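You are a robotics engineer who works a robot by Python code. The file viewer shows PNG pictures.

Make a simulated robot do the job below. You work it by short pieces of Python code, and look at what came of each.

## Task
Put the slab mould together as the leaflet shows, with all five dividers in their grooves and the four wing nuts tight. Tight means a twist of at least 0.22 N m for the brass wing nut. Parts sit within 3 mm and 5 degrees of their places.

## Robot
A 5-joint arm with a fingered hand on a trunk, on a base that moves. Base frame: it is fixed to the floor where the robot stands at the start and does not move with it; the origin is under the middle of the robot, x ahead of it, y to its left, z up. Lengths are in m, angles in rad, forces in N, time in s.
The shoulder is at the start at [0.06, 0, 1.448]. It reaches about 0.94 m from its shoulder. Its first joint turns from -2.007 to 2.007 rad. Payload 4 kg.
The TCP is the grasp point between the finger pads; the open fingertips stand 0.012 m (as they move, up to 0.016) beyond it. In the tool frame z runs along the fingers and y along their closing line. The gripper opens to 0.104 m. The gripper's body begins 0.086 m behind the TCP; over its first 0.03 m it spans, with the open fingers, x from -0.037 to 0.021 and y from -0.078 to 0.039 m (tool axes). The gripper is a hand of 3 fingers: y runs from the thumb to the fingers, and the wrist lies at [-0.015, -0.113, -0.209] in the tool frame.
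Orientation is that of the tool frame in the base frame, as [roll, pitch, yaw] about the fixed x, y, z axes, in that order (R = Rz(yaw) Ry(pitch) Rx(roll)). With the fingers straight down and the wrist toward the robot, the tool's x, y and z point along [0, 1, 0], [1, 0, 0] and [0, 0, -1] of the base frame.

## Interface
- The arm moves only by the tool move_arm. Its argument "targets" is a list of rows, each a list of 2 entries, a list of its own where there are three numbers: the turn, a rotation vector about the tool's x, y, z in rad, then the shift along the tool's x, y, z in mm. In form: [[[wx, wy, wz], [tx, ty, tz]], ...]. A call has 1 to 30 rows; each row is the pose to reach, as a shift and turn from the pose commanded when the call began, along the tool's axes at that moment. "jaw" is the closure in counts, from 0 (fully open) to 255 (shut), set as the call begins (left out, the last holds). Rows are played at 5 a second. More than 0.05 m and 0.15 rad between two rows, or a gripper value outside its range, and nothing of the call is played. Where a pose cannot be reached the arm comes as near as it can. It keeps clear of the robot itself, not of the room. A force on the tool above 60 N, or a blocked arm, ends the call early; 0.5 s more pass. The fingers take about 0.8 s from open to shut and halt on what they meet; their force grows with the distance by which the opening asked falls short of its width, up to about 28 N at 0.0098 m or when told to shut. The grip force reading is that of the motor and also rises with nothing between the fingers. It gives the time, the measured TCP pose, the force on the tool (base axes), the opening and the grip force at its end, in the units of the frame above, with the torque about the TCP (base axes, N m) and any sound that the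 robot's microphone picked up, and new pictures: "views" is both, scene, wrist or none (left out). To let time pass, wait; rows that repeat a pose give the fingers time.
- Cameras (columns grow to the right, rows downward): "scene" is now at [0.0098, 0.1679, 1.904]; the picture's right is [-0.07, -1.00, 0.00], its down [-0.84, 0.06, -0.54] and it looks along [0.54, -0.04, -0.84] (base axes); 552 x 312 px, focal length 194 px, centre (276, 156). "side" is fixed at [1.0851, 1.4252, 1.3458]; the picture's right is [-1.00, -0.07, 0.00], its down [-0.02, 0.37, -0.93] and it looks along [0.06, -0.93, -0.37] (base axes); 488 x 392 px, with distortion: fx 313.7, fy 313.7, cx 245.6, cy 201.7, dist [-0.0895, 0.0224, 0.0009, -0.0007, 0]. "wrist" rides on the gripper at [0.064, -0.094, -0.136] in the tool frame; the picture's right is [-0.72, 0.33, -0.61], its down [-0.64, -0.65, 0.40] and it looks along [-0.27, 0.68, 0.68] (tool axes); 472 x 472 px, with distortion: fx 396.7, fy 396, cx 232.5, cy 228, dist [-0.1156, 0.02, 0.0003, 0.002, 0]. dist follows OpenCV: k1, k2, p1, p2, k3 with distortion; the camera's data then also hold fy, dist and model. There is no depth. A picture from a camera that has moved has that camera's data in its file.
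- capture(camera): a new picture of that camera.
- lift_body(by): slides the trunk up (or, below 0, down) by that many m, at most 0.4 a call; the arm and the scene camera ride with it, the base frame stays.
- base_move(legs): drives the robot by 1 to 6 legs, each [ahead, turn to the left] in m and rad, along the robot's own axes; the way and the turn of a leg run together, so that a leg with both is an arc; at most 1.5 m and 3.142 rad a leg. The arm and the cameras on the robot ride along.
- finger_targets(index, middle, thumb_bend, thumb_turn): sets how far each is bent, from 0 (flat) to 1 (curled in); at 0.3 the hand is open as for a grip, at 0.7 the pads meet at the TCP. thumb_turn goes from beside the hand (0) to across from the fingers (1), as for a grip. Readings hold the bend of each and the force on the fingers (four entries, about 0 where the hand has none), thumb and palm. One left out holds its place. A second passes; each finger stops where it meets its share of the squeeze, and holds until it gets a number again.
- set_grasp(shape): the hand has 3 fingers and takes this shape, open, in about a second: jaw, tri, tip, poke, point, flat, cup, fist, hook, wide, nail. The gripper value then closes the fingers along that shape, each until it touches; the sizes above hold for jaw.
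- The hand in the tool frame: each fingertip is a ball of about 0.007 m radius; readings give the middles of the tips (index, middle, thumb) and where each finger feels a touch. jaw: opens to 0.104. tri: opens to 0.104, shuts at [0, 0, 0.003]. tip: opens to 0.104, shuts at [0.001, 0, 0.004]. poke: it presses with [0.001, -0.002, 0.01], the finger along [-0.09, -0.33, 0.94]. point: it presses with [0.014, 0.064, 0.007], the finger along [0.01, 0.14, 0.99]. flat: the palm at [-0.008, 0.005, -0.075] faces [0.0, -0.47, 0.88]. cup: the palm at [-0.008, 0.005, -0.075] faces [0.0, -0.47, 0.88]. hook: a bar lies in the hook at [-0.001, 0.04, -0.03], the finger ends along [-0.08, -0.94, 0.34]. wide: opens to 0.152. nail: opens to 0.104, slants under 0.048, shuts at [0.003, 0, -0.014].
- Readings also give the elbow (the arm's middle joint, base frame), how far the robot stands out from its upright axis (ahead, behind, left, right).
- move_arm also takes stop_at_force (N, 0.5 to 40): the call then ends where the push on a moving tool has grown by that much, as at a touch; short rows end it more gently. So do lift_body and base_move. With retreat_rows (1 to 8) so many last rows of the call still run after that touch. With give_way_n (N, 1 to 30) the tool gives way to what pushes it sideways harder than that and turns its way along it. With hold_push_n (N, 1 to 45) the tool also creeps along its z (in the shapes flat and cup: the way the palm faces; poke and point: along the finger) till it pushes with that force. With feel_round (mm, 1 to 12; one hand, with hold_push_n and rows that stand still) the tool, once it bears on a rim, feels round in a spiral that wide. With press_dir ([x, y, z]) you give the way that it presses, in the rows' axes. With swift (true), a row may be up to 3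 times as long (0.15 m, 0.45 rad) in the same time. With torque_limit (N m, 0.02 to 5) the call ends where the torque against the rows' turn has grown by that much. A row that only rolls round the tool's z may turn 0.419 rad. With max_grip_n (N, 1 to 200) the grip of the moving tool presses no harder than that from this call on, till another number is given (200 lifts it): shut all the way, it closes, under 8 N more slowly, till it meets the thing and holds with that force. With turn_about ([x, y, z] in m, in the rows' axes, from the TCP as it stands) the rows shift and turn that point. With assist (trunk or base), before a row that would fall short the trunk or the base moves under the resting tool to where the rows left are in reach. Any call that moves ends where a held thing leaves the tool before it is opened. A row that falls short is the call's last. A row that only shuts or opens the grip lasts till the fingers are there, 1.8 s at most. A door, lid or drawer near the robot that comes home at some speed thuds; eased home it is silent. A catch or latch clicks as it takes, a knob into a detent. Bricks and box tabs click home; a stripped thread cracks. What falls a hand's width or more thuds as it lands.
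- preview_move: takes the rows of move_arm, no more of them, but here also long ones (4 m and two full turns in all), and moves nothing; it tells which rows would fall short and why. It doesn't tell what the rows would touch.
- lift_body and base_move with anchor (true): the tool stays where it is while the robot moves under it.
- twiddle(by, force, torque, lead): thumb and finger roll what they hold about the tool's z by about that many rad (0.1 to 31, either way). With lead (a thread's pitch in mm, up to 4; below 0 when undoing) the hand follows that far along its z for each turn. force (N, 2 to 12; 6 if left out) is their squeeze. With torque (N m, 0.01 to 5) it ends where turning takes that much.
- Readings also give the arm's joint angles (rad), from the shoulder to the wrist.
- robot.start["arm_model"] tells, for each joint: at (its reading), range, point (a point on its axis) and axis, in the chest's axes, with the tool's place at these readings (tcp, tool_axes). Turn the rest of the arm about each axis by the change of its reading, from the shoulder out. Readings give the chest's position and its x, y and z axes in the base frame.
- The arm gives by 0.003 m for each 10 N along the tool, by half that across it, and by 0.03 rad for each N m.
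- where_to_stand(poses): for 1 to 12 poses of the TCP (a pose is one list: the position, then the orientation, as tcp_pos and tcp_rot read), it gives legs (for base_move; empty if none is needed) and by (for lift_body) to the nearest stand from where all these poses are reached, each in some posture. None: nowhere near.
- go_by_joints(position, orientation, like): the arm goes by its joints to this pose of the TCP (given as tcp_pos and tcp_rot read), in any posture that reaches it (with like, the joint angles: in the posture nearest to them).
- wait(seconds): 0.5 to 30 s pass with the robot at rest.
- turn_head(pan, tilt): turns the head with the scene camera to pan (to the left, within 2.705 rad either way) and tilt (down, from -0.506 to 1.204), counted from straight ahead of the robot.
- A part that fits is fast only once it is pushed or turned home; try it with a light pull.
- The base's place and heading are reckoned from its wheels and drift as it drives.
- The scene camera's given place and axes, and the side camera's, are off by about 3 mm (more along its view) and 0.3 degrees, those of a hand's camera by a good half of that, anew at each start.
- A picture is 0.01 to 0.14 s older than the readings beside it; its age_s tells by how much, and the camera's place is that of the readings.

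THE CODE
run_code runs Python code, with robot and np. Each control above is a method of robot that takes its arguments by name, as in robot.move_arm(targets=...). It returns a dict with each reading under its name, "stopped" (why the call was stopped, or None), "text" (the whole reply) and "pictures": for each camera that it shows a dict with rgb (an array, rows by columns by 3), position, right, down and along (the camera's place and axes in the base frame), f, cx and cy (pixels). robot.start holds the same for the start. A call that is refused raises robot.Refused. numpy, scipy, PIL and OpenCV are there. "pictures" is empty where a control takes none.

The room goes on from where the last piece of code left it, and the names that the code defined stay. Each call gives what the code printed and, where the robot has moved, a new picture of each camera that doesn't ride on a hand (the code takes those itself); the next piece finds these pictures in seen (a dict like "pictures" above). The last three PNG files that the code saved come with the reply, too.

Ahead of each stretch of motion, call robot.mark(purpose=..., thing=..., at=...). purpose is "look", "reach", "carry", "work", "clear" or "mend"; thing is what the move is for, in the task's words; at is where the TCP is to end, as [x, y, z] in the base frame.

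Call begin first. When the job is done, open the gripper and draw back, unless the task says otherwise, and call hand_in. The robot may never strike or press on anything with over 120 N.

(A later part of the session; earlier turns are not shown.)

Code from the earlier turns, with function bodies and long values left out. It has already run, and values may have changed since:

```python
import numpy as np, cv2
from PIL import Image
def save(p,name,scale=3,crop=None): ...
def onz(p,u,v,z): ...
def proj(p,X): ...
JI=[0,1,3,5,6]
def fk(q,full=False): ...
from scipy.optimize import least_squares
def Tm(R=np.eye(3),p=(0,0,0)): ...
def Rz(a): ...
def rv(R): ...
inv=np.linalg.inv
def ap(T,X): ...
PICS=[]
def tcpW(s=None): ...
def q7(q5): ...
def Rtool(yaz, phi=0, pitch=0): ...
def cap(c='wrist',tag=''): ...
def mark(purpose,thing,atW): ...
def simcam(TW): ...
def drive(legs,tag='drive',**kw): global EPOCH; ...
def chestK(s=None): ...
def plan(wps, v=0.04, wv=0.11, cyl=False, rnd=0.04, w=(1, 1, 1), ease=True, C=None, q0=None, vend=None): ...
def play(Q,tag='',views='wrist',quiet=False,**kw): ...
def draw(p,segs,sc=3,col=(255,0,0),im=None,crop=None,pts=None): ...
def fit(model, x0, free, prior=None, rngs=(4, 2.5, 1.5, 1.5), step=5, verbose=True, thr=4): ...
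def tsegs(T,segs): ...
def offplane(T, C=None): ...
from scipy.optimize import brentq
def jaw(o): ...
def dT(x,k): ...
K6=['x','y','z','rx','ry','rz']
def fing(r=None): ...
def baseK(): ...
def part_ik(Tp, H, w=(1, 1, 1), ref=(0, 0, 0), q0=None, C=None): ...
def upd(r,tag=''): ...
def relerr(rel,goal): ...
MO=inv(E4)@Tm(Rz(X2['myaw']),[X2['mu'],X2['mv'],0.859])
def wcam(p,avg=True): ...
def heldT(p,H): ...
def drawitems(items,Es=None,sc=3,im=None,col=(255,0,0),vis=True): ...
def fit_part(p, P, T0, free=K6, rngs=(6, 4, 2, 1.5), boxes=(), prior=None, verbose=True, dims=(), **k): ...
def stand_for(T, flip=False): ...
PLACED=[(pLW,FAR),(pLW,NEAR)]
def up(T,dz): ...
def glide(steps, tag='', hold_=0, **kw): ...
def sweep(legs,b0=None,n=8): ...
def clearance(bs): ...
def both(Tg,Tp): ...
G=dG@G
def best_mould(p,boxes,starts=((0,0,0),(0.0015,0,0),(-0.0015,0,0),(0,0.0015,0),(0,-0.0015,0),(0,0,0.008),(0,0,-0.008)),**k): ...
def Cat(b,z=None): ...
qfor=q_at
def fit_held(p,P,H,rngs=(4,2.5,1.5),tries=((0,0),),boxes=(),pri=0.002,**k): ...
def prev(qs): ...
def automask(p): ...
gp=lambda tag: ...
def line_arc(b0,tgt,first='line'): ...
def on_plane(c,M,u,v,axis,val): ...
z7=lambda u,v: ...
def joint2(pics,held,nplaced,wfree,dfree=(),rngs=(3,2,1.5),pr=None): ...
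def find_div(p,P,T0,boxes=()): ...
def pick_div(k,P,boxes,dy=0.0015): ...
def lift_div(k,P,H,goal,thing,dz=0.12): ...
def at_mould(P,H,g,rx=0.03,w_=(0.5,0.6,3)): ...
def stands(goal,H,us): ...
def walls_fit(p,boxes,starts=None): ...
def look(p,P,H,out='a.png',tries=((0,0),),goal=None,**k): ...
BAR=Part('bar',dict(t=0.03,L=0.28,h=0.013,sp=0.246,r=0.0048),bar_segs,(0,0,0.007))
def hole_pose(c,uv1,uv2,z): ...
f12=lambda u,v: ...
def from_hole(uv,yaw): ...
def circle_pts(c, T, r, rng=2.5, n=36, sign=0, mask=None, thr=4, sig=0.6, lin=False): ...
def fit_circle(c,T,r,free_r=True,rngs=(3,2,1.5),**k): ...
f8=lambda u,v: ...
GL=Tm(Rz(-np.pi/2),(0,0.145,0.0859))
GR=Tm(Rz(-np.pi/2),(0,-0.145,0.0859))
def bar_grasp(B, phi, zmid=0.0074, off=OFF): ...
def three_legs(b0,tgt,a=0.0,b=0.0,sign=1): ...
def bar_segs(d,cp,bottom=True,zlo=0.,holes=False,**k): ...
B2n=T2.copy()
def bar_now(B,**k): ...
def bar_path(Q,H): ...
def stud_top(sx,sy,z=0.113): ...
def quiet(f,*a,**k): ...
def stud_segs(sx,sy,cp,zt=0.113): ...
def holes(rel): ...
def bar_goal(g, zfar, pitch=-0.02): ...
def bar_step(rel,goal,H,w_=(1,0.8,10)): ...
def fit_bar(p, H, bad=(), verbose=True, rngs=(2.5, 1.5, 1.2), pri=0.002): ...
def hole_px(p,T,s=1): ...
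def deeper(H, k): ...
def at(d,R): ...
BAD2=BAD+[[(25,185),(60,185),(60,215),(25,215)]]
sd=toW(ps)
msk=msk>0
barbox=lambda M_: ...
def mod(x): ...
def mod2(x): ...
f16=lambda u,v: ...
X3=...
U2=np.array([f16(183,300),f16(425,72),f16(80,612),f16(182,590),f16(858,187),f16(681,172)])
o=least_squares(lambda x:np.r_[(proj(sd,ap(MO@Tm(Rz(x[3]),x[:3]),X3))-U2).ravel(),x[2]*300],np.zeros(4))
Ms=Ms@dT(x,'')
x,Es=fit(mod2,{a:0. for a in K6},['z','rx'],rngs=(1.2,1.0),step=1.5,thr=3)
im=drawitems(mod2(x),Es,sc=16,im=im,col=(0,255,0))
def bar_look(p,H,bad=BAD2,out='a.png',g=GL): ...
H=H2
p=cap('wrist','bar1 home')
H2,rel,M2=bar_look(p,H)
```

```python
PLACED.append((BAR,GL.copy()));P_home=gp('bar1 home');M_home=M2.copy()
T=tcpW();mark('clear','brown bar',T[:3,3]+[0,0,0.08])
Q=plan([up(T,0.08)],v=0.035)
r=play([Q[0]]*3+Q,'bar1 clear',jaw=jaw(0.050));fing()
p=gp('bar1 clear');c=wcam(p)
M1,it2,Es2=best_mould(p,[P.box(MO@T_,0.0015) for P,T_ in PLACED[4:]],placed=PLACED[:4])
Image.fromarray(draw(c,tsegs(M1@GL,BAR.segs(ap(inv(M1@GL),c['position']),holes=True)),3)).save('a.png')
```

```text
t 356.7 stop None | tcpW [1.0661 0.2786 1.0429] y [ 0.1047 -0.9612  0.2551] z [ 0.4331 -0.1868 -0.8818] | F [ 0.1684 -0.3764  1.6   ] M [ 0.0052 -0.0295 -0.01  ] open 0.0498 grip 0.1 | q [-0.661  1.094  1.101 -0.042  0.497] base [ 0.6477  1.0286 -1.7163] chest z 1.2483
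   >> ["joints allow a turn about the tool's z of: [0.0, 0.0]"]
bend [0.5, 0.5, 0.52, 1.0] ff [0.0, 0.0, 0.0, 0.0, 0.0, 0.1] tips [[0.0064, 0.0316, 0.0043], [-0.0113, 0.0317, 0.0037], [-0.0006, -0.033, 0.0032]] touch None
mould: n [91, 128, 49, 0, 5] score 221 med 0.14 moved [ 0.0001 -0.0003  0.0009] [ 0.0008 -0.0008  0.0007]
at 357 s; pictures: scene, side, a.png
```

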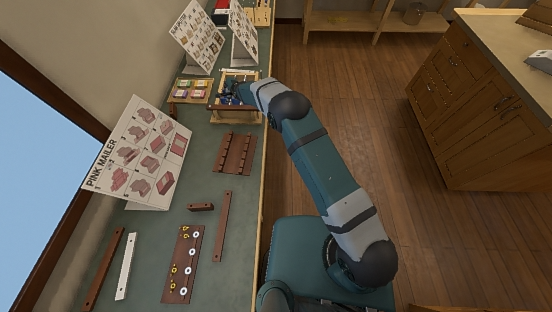

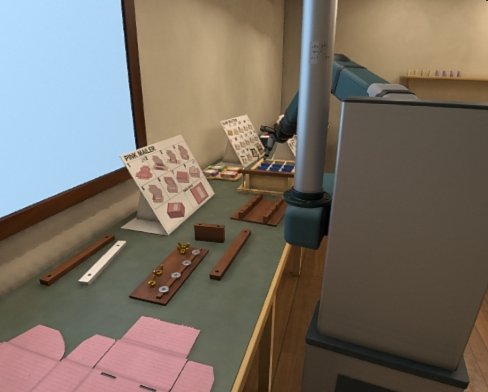

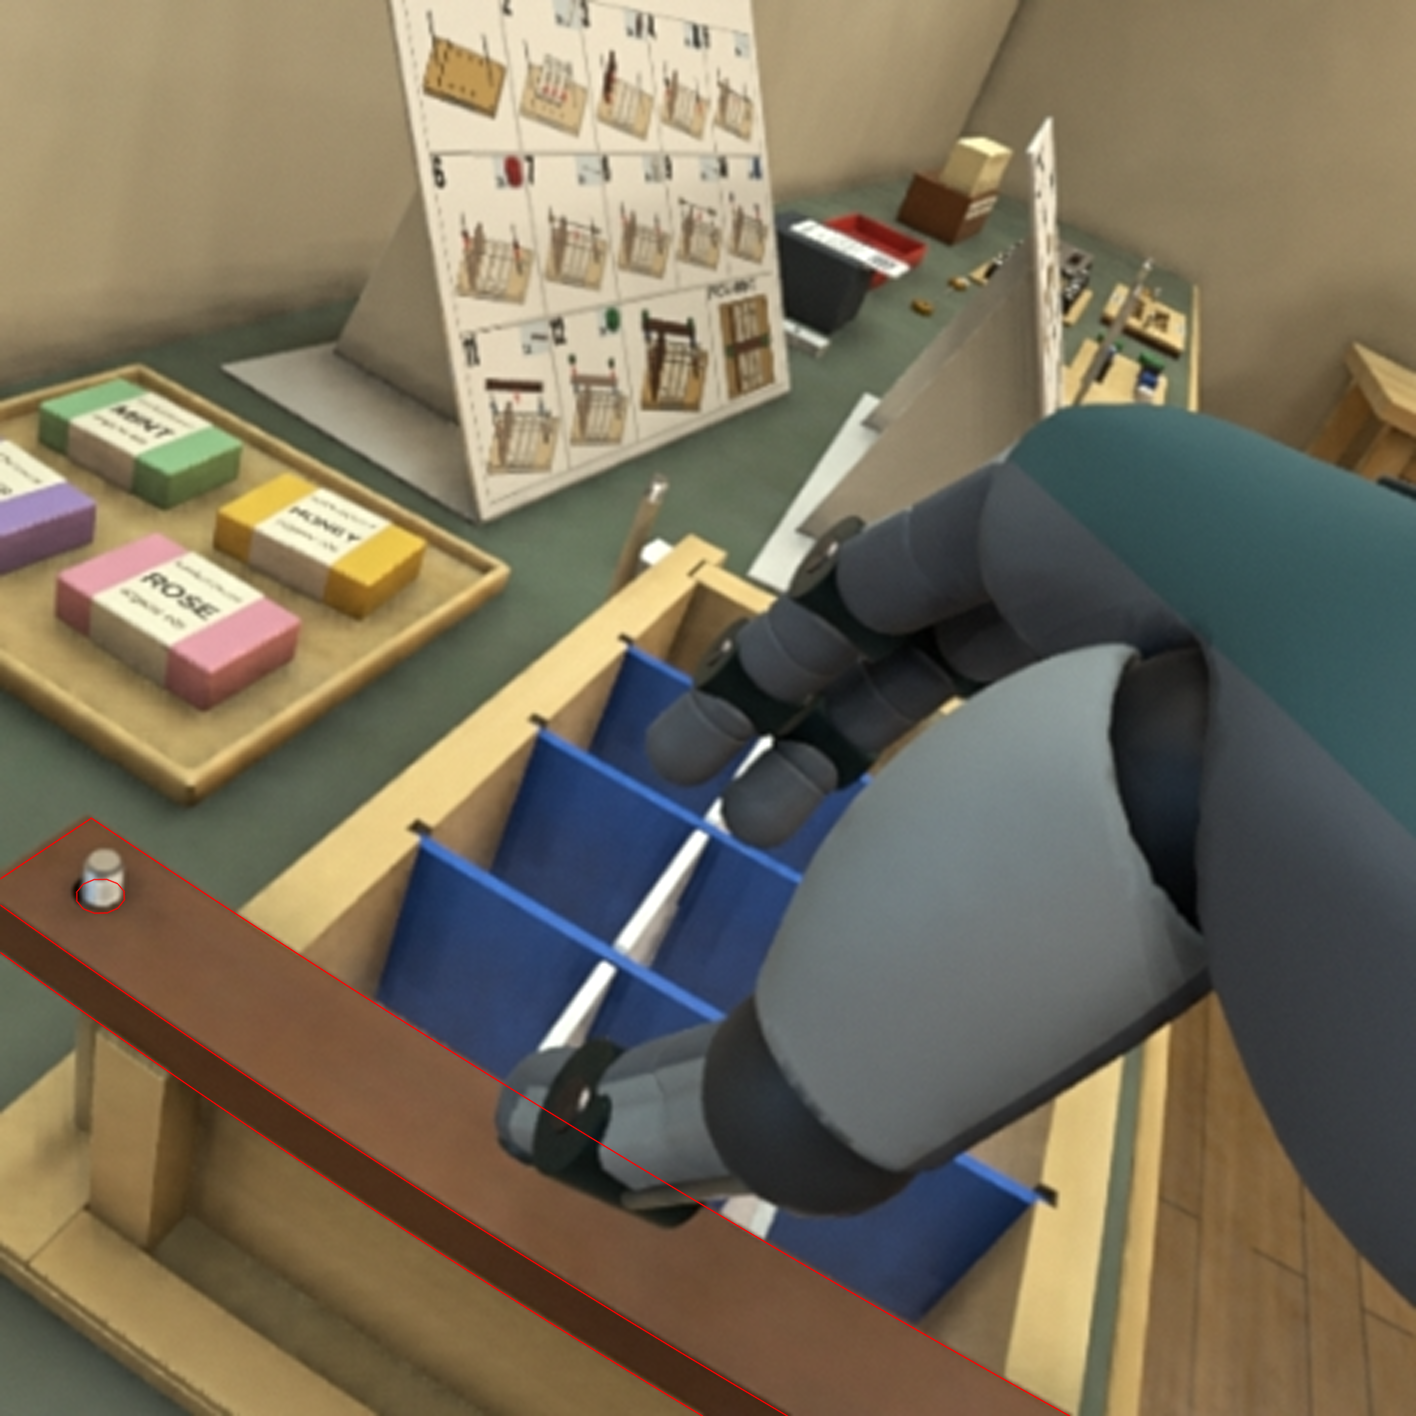

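```python
mark('reach','brown bar',B2n[:3,3]+[0,0,0.01])
r=upd(robot.set_grasp(shape='tip'),'tip');fing();print(r['text'])
p=cap('wrist','tip shape');c=simcam(np.eye(4));im=cv2.resize(p['rgb'],None,fx=3,fy=3,interpolation=cv2.INTER_CUBIC)
for uv in proj(c,np.array(r['fingertips'])): cv2.circle(im,tuple((uv*3+1).astype(int)),5,(255,0,0),-1)
Image.fromarray(im).save('a.png')
# calibrate the in-hand bar fit from the picture of the bar resting in its place
c=wcam(P_home);mk=automask(P_home).astype(np.uint8)
for b in BAD2: cv2.fillPoly(mk,[np.array(b,np.int32)],1)
def mod(x):
    T=M_home@GL@dT(x,'');return [(c,tsegs(T,BAR.segs(ap(inv(T),c['position']),x)),mk>0)]
x,Es=fit(mod,dict(BAR.d,**{a:0. for a in K6}),['x','y','rz','t','h'],rngs=(3,2,1.5),step=3)
```

```text
bend [0.3, 0.9, 0.33, 0.98] ff [0.1, 0.1, 0.0, 0.0, 0.0, 0.1] tips [[0.0008, 0.0585, 0.0029], [-0.0089, -0.004, -0.0431], [0.0005, -0.0595, 0.0016]] touch None
time_s: 357.6
tcp_pos: [1.0689, 0.05, 1.0427]
tcp_rot: [2.86, -0.408, 0.047]
wrist_force: [-1.0, -1.5, 0.2]
wrist_torque: [0.02, -0.02, 0.02]
opening: 0.0989
grip_force: 0.1
shape: tip
bend: [0.3, 0.9, 0.33, 0.98]
finger forces: [0.1, 0.1, 0.0, 0.0, 0.0, 0.1]
fingertips: [[0.0008, 0.0585, 0.0029], [-0.0089, -0.004, -0.0431], [0.0005, -0.0595, 0.0016]]
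joint angles: [-0.661, 1.094, 0.0, 1.101, 0.0, -0.042, 0.497]
elbow: [0.8813, 0.5041, 1.3726]
trunk travel left (down, up): [-0.762, 0.228]
robot x, y, heading: [0.788, 0.8616, -1.892]
stands out: [0.747, 0.286, 0.548, 0.326]
chest position: [0.7901, 0.8632, 1.2483]
chest axes: [[-0.3176, -0.9482, -0.0001], [0.9482, -0.3176, -0.0002], [0.0002, -0.0001, 1.0]]
head pan, tilt: [0.15, 1.049]
n [268] median |res| 0.11 px x=0.0004(0.0001) y=0.0012(0.0001) rz=0.0048(0.0003) t=0.0300(0.0001) h=0.0155(0.0000)
at 358 s; pictures: scene, side, a.png
```

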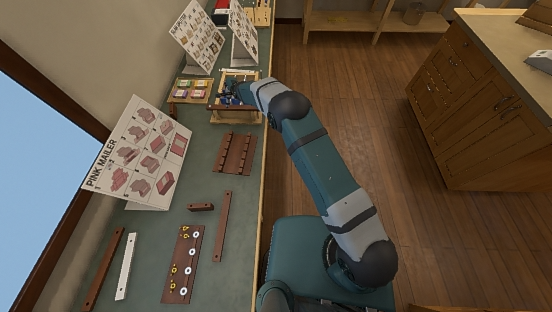

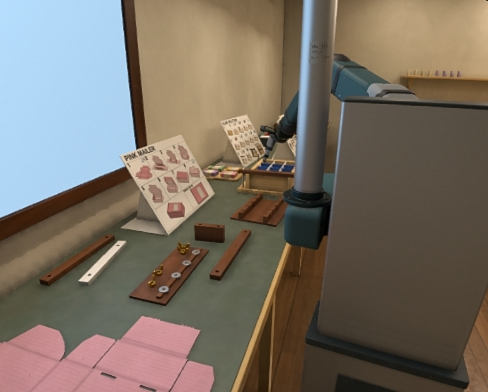

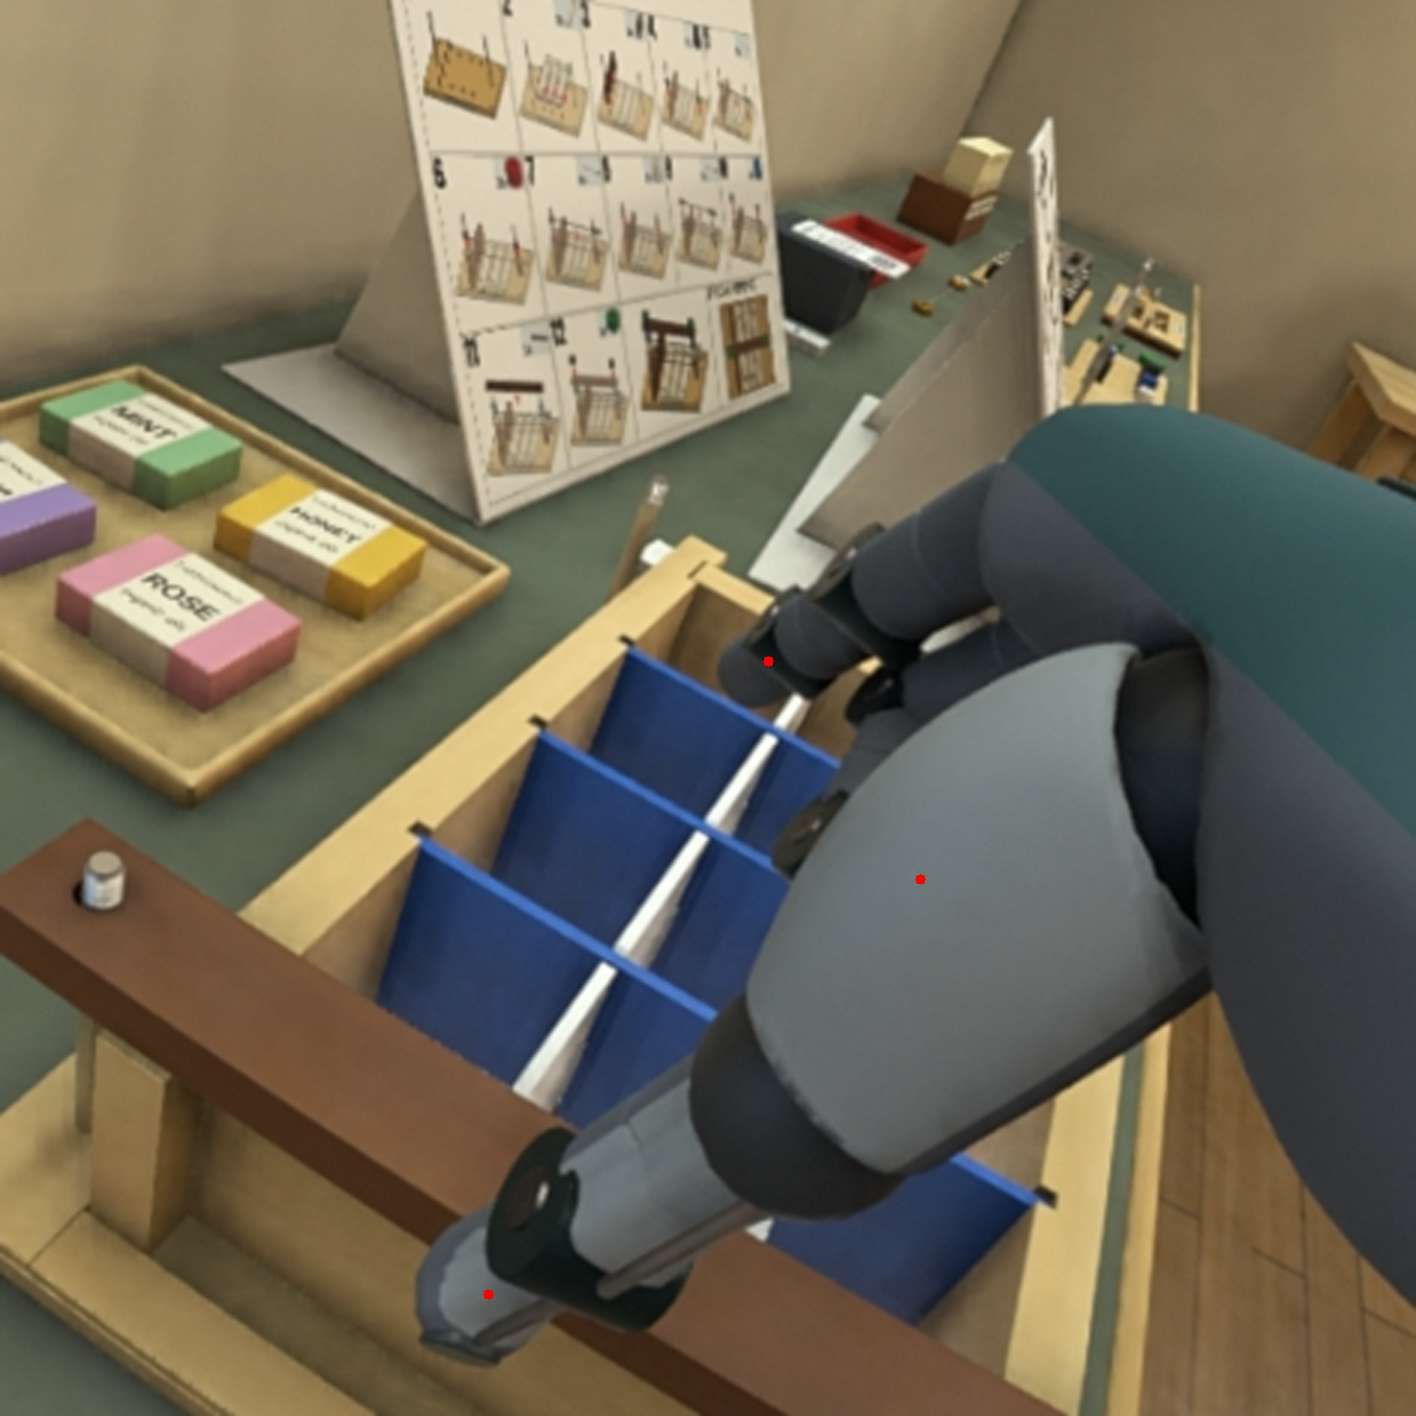

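```python
def tipbar(B,phi,h=0.0098,off=0.0):
    R=Rtool(np.arctan2(B[1,0],B[0,0]),phi);return Tm(R,ap(B,[0.0003,off,h])-R@[0.0007,0,0.0032])
B2w=Tm(Rz(-0.0445),(1.0455,0.8352,0.860))
for phi in(0.52,0.54,0.56):
    Tg=tipbar(B2w,phi);H0=inv(Tg)@B2w;sh,ds=both(Tg,MO@GR@inv(H0));print(phi,sh,ds,[round(float(np.linalg.norm(np.array(t)-sh)),3) for t in((1.19,1.055),(1.15,1.07),ap(MO,[0.123,-0.145,0])[:2],ap(MO,[-0.123,0.145,0])[:2])])
Tg=tipbar(B2w,0.535);H0=inv(Tg)@B2w;sh,ds=both(Tg,MO@GR@inv(H0));b0=baseK()
for h in(-0.15,-0.35,-0.5):
    tgt=np.r_[sh-0.06*np.array([np.cos(h),np.sin(h)]),h]
    for b_ in(0.08,0.12,0.16):
        lg=three_legs(b0,tgt,0.06,b_);sw=sweep(lg,n=20);cl=[clearance([b]) for b in sw];print(tgt,np.array(lg).ravel(),round(min(cl),3),sw[np.argmin(cl)],round(cl[-1],3))
```

```text
0.52 [0.6448 0.5523] [0.3288 0.5333] [0.742, 0.723, 0.774, 0.395]
0.54 [0.6396 0.5396] [0.338  0.5235] [0.754, 0.736, 0.768, 0.39]
0.56 [0.6349 0.5271] [0.3466 0.5137] [0.766, 0.748, 0.763, 0.386]
[ 0.5815  0.5517 -0.15  ] [ 0.06   -0.1115  0.3733  0.      0.08    1.6803] 0.014 [ 0.5953  0.8094 -1.8303] 0.048
[ 0.5815  0.5517 -0.15  ] [ 0.06   -0.1735  0.3485  0.      0.12    1.7424] 0.028 [ 0.5485  0.7077 -1.8924] 0.048
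[ 0.5815  0.5517 -0.15  ] [ 0.06   -0.2381  0.324   0.      0.16    1.807 ] 0.042 [ 0.5554  0.7777 -1.957 ] 0.048
[ 0.5845  0.5633 -0.35  ] [ 0.06   -0.103   0.355   0.      0.08    1.4719] 0.012 [ 0.6078  0.8514 -1.8219] 0.041
[ 0.5845  0.5633 -0.35  ] [ 0.06   -0.1632  0.327   0.      0.12    1.532 ] 0.026 [ 0.5918  0.8321 -1.882 ] 0.041
[ 0.5845  0.5633 -0.35  ] [ 0.06   -0.2267  0.2992  0.      0.16    1.5956] 0.04 [ 0.6077  0.9031 -1.9456] 0.041
[ 0.5882  0.5715 -0.5   ] [ 0.06   -0.0909  0.3418  0.      0.08    1.3097] 0.009 [ 0.5662  0.6728 -1.8097] 0.039
[ 0.5882  0.5715 -0.5   ] [ 0.06   -0.1485  0.3114  0.      0.12    1.3673] 0.023 [ 0.6055  0.8678 -1.8673] 0.039
[ 0.5882  0.5715 -0.5   ] [ 0.06   -0.2099  0.2813  0.      0.16    1.4288] 0.036 [ 0.5419  0.7222 -1.9288] 0.039
at 358 s; pictures: none, as the robot has not moved
```

```python
h=-0.3;tgt=np.r_[sh-0.06*np.array([np.cos(h),np.sin(h)]),h];lg=three_legs(baseK(),tgt,0.06,0.16);print(np.array(lg),clearance(sweep(lg,n=20)))
C2=Cat(tgt);qh=qfor(up(Tg,0.15),C2);print(qh[JI]);print([(Cat(b)@fk(qh))[:3,3].round(2).tolist() for b in sweep(lg,n=4)])
mark('reach','brown bar',Tg[:3,3])
r=play(plan([qh],v=0.045,cyl=True),'to bar2',jaw=jaw(0.050),views=None);fing()
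r=drive(lg,'final stand');p=cap('wrist','bar2 hover')
c=wcam(p);Image.fromarray(draw(c,tsegs(B2w,BAR.segs(ap(inv(B2w),c['position']),holes=True)),3)).save('a.png')
```

```text
[[ 0.06   -0.2307]
 [ 0.3053  0.    ]
 [ 0.16    1.6496]] 0.04043732215362245
[-0.8506  0.5128  2.3403 -0.5249  0.7778]
[[0.96, 0.58, 1.02], [0.93, 0.55, 1.02], [0.9, 0.52, 1.02], [0.87, 0.49, 1.02], [0.84, 0.42, 1.02], [0.81, 0.35, 1.02], [0.79, 0.28, 1.02], [0.76, 0.21, 1.02], [0.92, 0.3, 1.02], [1.04, 0.46, 1.02], [1.08, 0.64, 1.02], [1.05, 0.83, 1.02]]
t 360.1 stop None | tcpW [0.9908 0.6149 1.0243] y [ 0.1097 -0.994   0.0048] z [ 0.5098  0.0521 -0.8587] | F [ 0.0285  0.4113 -0.1   ] M [ 0.0035 -0.0197  0.02  ] open 0.049 grip 0.0 | q [-0.853  0.517  2.34  -0.536  0.78 ] base [ 0.6477  1.0286 -1.7163] chest z 1.2483
   >> ["joints allow a turn about the tool's z of: [0.0, 0.0]"]
bend [0.51, 0.93, 0.51, 1.0] ff [0.0, 0.0, 0.0, 0.0, 0.0, 0.0] tips [[-0.0001, 0.032, 0.0043], [-0.0087, -0.0044, -0.0466], [0.0007, -0.0328, 0.0033]] touch None
t 367.4 stop None | tcpW [1.0338 0.8535 1.0234] y [ 1.     -0.0099  0.0014] z [ 0.0062  0.5124 -0.8587] | F [-0.6082 -0.0064  0.1   ] M [-0.0035  0.0197  0.    ] open 0.049 grip 0.0 | q [-0.853  0.518  2.34  -0.534  0.78 ] base [ 0.5835  0.5651 -0.2663] chest z 1.2484
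at 367 s; pictures: scene, side, a.png
```

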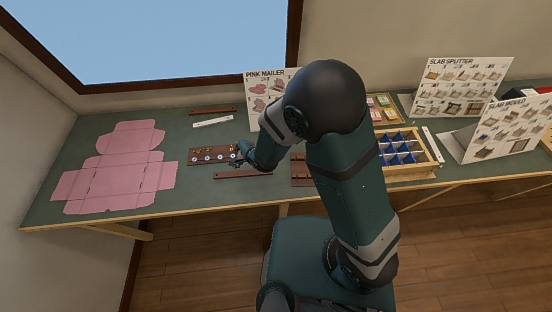

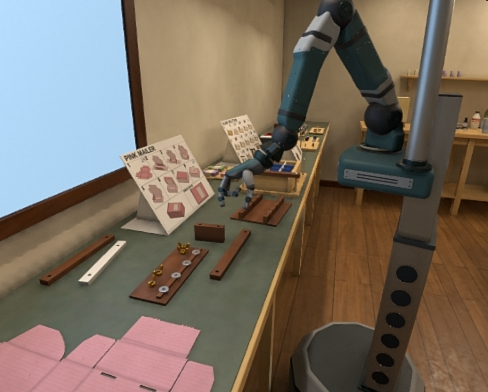

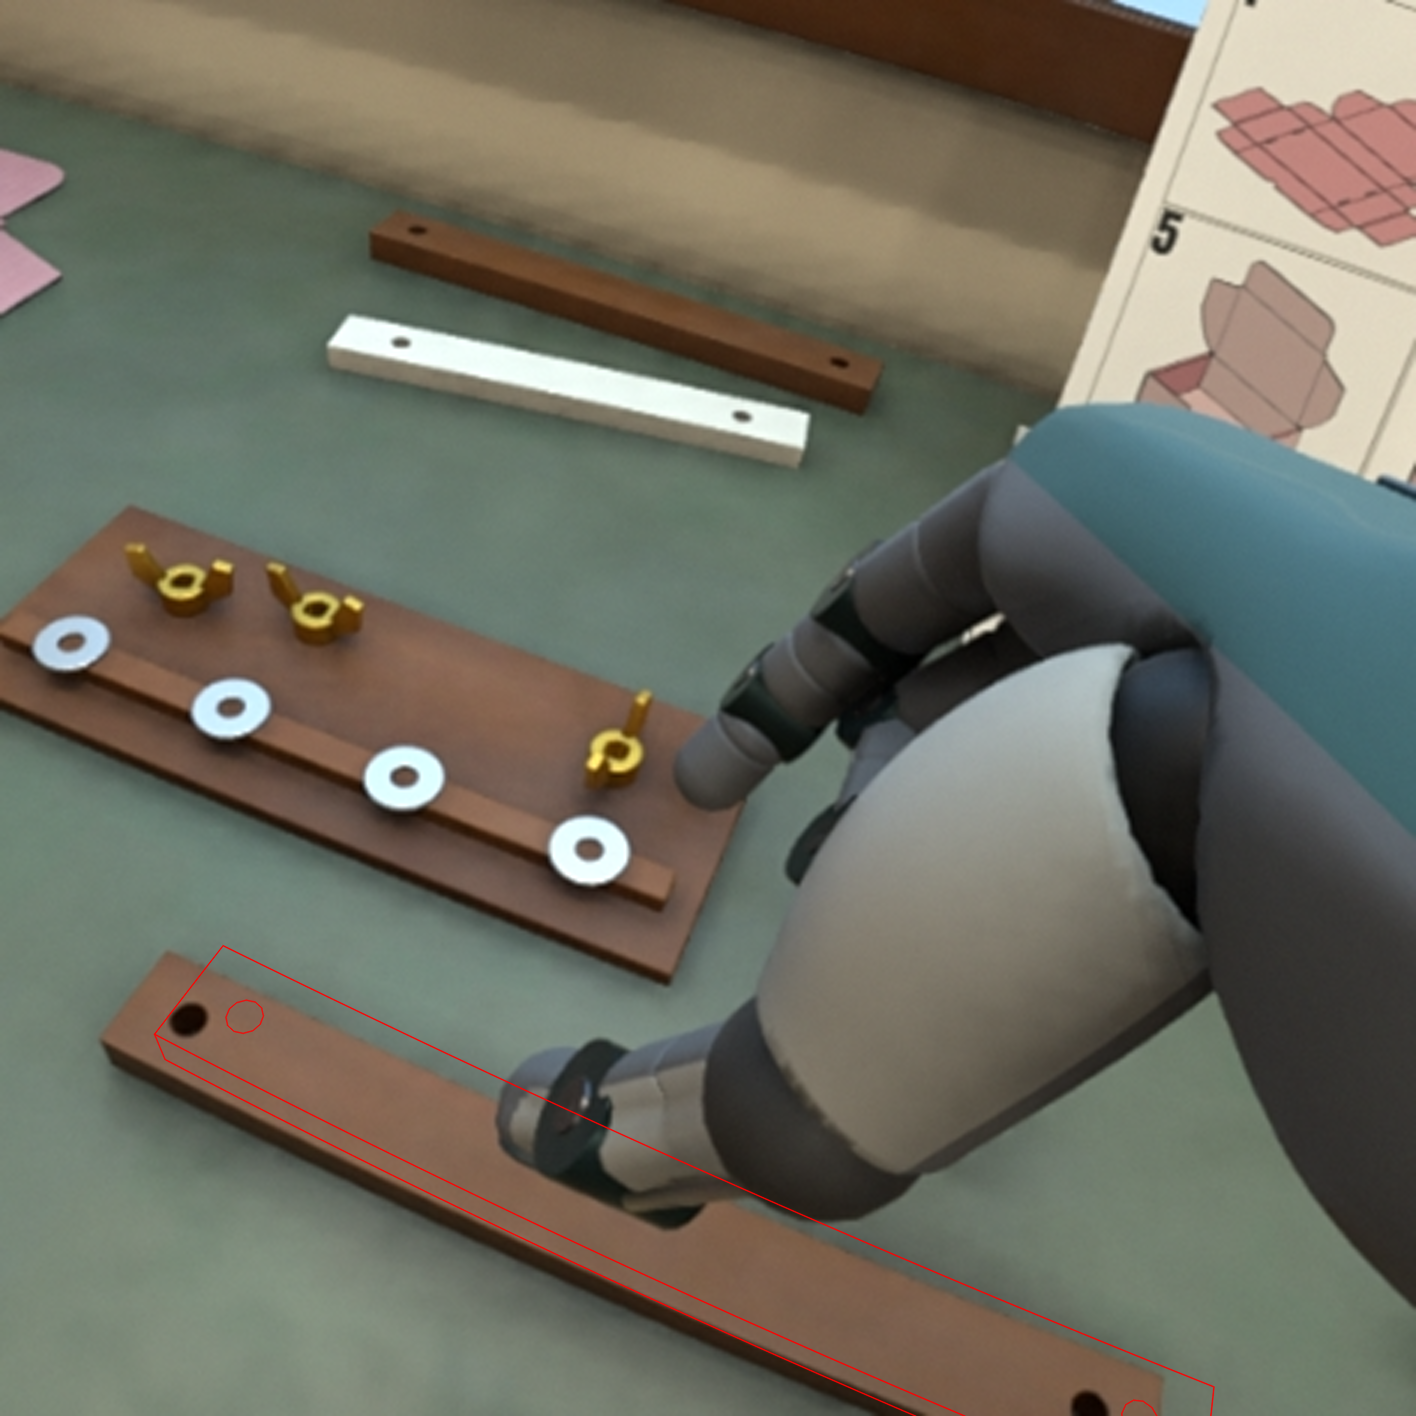

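```python
def retie(D,p):
    global G
    G=D@G
    for q_ in PICS:
        if q_['epoch']==p['epoch']: q_['G']=G.copy()
f3=lambda u,v:((u+.5)/3-.5,(v+.5)/3-.5)
def bar_by_holes(p,uvs,z=0.875):
    c=wcam(p);X=[fit_circle(c,Tm(p=onz(c,*uv,z)),0.00475,sign=1)[0] for uv in uvs];d=X[0]-X[1];k=0.246/np.linalg.norm(d);o=c['position']
    print('spacing',np.linalg.norm(d),'top by spacing',(o+(X[0]-o)*k)[2]);return Tm(Rz(np.arctan2(d[1],d[0])-np.pi/2),np.r_[(X[0]+X[1])[:2]/2,z-0.015])
Bm=bar_by_holes(p,[f3(188,1019),f3(1089,1407)]);print(Bm[:3,3],rv(Bm[:3,:3]))
retie(B2w@inv(Bm),p);print(baseK())
B2w=bar_by_holes(p,[f3(188,1019),f3(1089,1407)])
phi=brentq(lambda f:offplane(tipbar(B2w,f)),0.1,1.0);Tg=tipbar(B2w,phi);H0=inv(Tg)@B2w;print('phi',phi,Tg[:3,3])
print(part_ik(MO@GR,H0,(1,1,10),q0=q7([0.7,1,1.4,-0.3,0.7])),stand_for(MO@GR@inv(H0))[:2])
sh=ap(chestK(),[0.06,0,0])[:2];print(sh,[round(float(np.linalg.norm(np.array(t)-sh)),3) for t in((1.19,1.055),(1.15,1.07),ap(MO,[0.123,-0.145,0])[:2],ap(MO,[-0.123,0.145,0])[:2])])
save(cap('scene','x'),'a.png',2.7)
```

```text
spacing 0.2456135731078309 top by spacing 0.8745315932052287
[1.041  0.8479 0.86  ] [ 0.      0.     -0.0245]
[ 0.5801  0.5609 -0.2864]
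spacing 0.2456116523019486 top by spacing 0.8745292612217912
phi 0.5285042336546539 [1.0457 0.833  0.8722]
(array([ 0.7078,  0.9835,  0.    ,  1.576 ,  0.    , -0.2276,  0.7817]), array([-0., -0.,  0.]), array([0.0068, 0.0047, 0.0001])) (np.float64(0.008592960998932168), np.float64(0.5227724119379444))
[0.6377 0.544 ] [0.752, 0.734, 0.773, 0.395]
at 367 s; pictures: a.png
```

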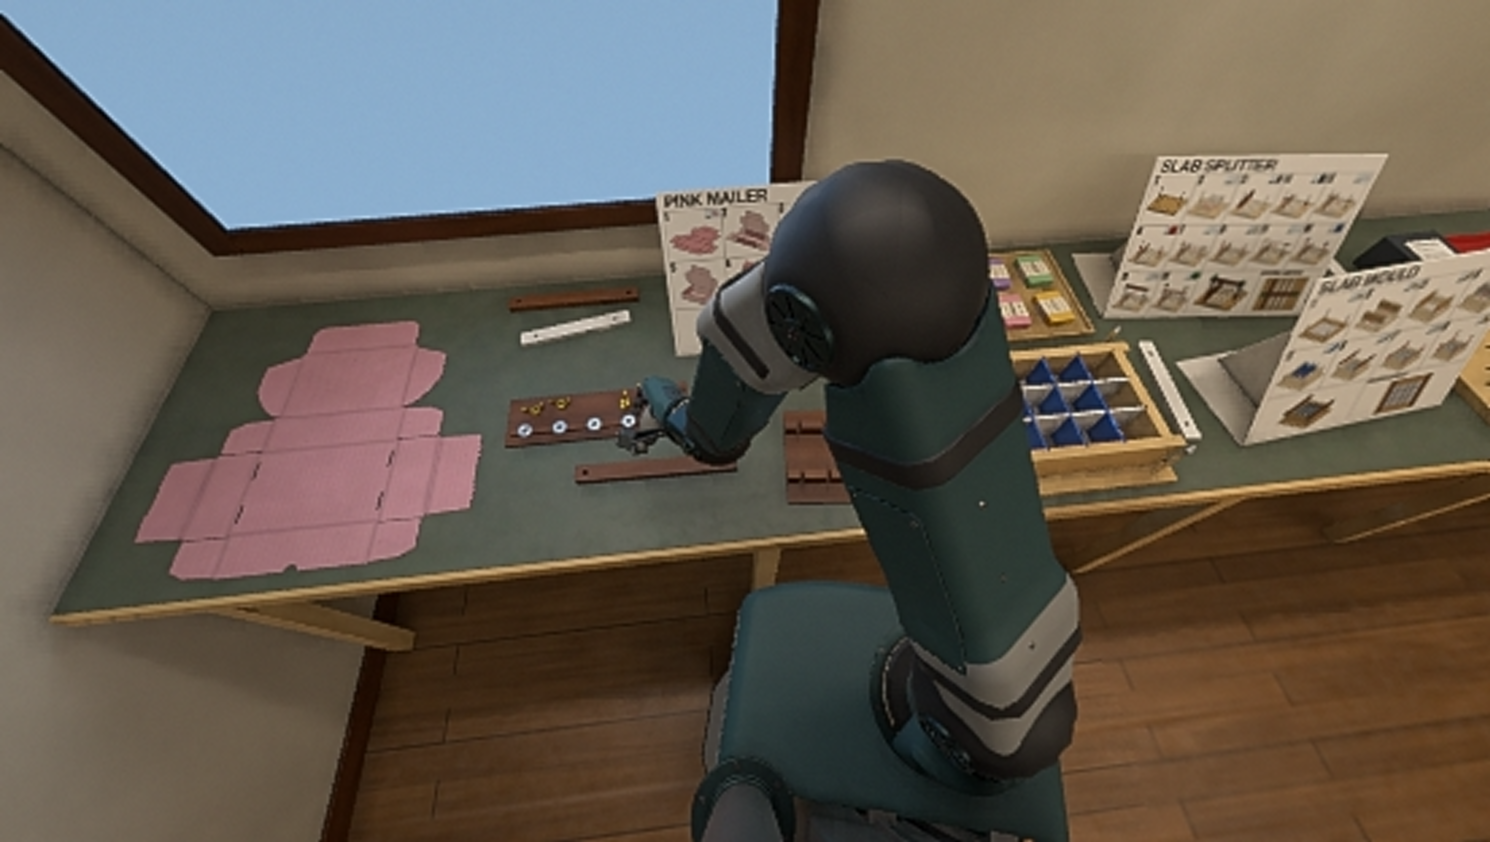

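```python
mark('reach','brown bar',Tg[:3,3])
r=play(plan([up(Tg,0.07),up(Tg,0.04)],v=0.04,rnd=0.03),'bar2 pre');p=cap('wrist','bar2 pre');c=wcam(p)
o=fit_circle(c,B2w@Tm(p=[0,0.123,0.0148]),0.00475,sign=1);print('hole',ap(inv(B2w),o[0]),o[1])
T1,it,Es,x,sc=fit_part(p,BAR,B2w,free=('x','y','rz'),rngs=(3,2,1.5),bottom=False)
Image.fromarray(drawitems(it,Es)).save('a.png')
```

```text
t 369.0 stop None | tcpW [1.0451 0.8323 0.9128] y [ 0.9991 -0.0418  0.0031] z [ 0.0237  0.5015 -0.8648] | F [ 0.0155 -0.0988 -0.7   ] M [ 0.0213 -0.0068 -0.03  ] open 0.049 grip 0.0 | q [-0.833  0.873  2.222 -0.763  0.768] base [ 0.5824  0.5616 -0.2863] chest z 1.2484
   >> ["joints allow a turn about the tool's z of: [0.0, 0.0]"]
hole [-0.0009  0.1217  0.0148] 0.004721206622522906
n [171] median |res| 0.08 px x=-0.0010(0.0000) y=-0.0013(0.0001) rz=0.0012(0.0003)
at 369 s; pictures: scene, side, a.png
```

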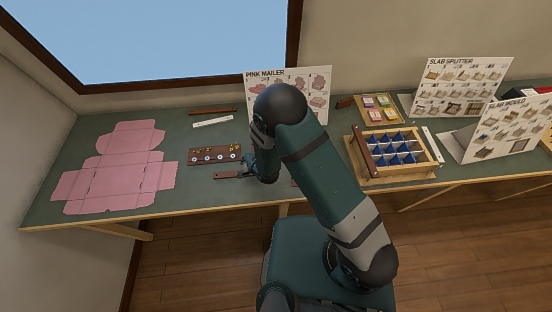

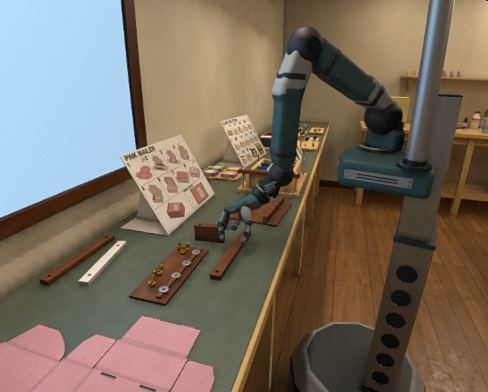

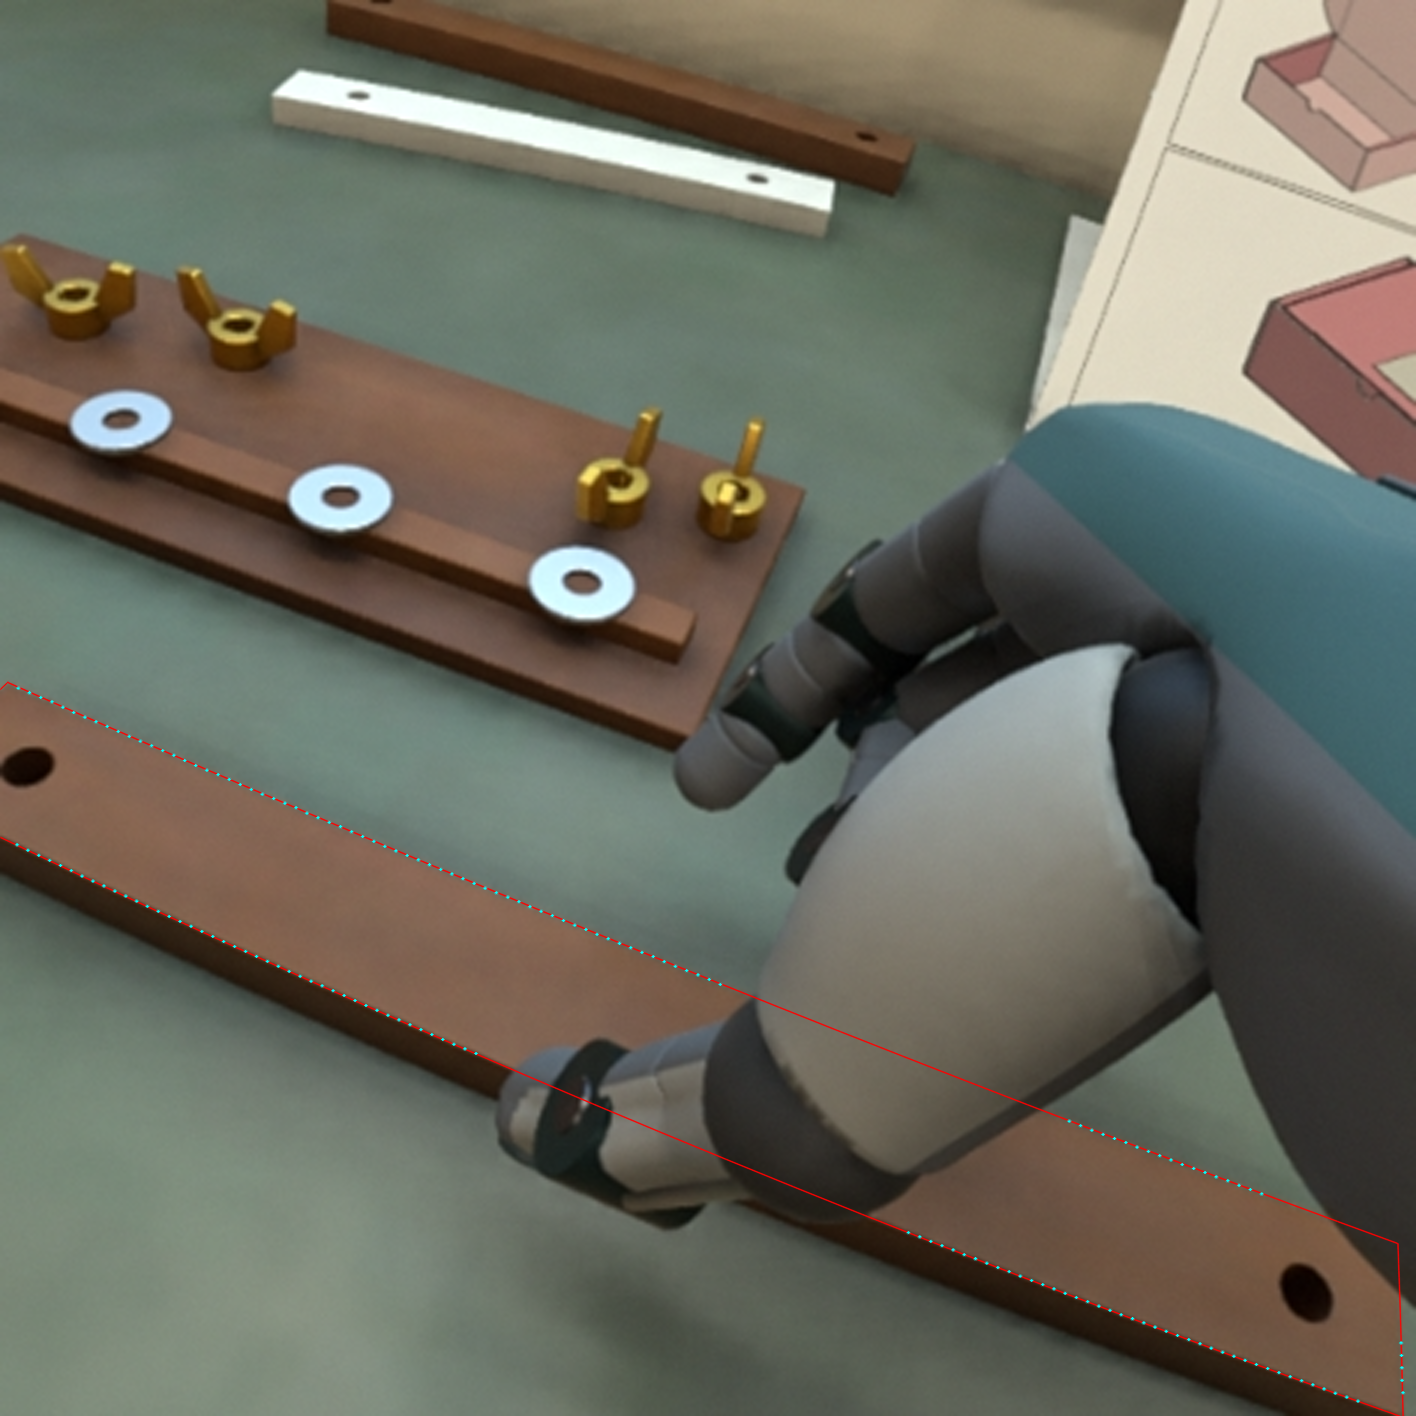

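```python
B2x=bar_by_holes(p,[f3(28,767),f3(1306,1292)],z=0.8748);print(B2x[:3,3],rv(B2x[:3,:3]))
phi=brentq(lambda f:offplane(tipbar(B2x,f)),0.1,1.0);Tg=tipbar(B2x,phi)
r=play(plan([Tg],v=0.018),'bar2 down');fing()
print('tips in bar',ap(inv(B2x)@tcpW(),np.array(r['fingertips'])))
p=gp('bar2 down');c=wcam(p);Image.fromarray(draw(c,tsegs(B2x,BAR.segs(ap(inv(B2x),c['position']),holes=True)),3)).save('a.png')
```

```text
spacing 0.24621194564932325 top by spacing 0.8749611080100909
[1.0446 0.8338 0.8598] [ 0.      0.     -0.0438]
t 370.4 stop None | tcpW [1.0455 0.832  0.8728] y [ 0.9991 -0.0418  0.0014] z [ 0.0222  0.5016 -0.8648] | F [ 0.3004 -1.2688  3.1   ] M [0.0058 0.092  0.02  ] open 0.0484 grip 0.1 | q [-0.834  1.     2.159 -0.826  0.77 ] base [ 0.5824  0.5616 -0.2863] chest z 1.2485
   >> ['touch: [-, -, [-0.0059, -0.0345, 0.0108]]', "joints allow a turn about the tool's z of: [0.0, 0.0]"]
bend [0.51, 0.93, 0.52, 1.0] ff [0.1, 0.0, 0.0, 0.0, 3.1, 0.0] tips [[-0.0001, 0.032, 0.0043], [-0.0087, -0.0044, -0.0466], [0.0003, -0.0316, 0.003]] touch [None, None, [-0.0059, -0.0345, 0.0108]]
tips in bar [[ 0.033   0.0003  0.0093]
 [-0.0034 -0.0328  0.0489]
 [-0.0306 -0.0001  0.0105]]
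at 370 s; pictures: scene, side, a.png
```

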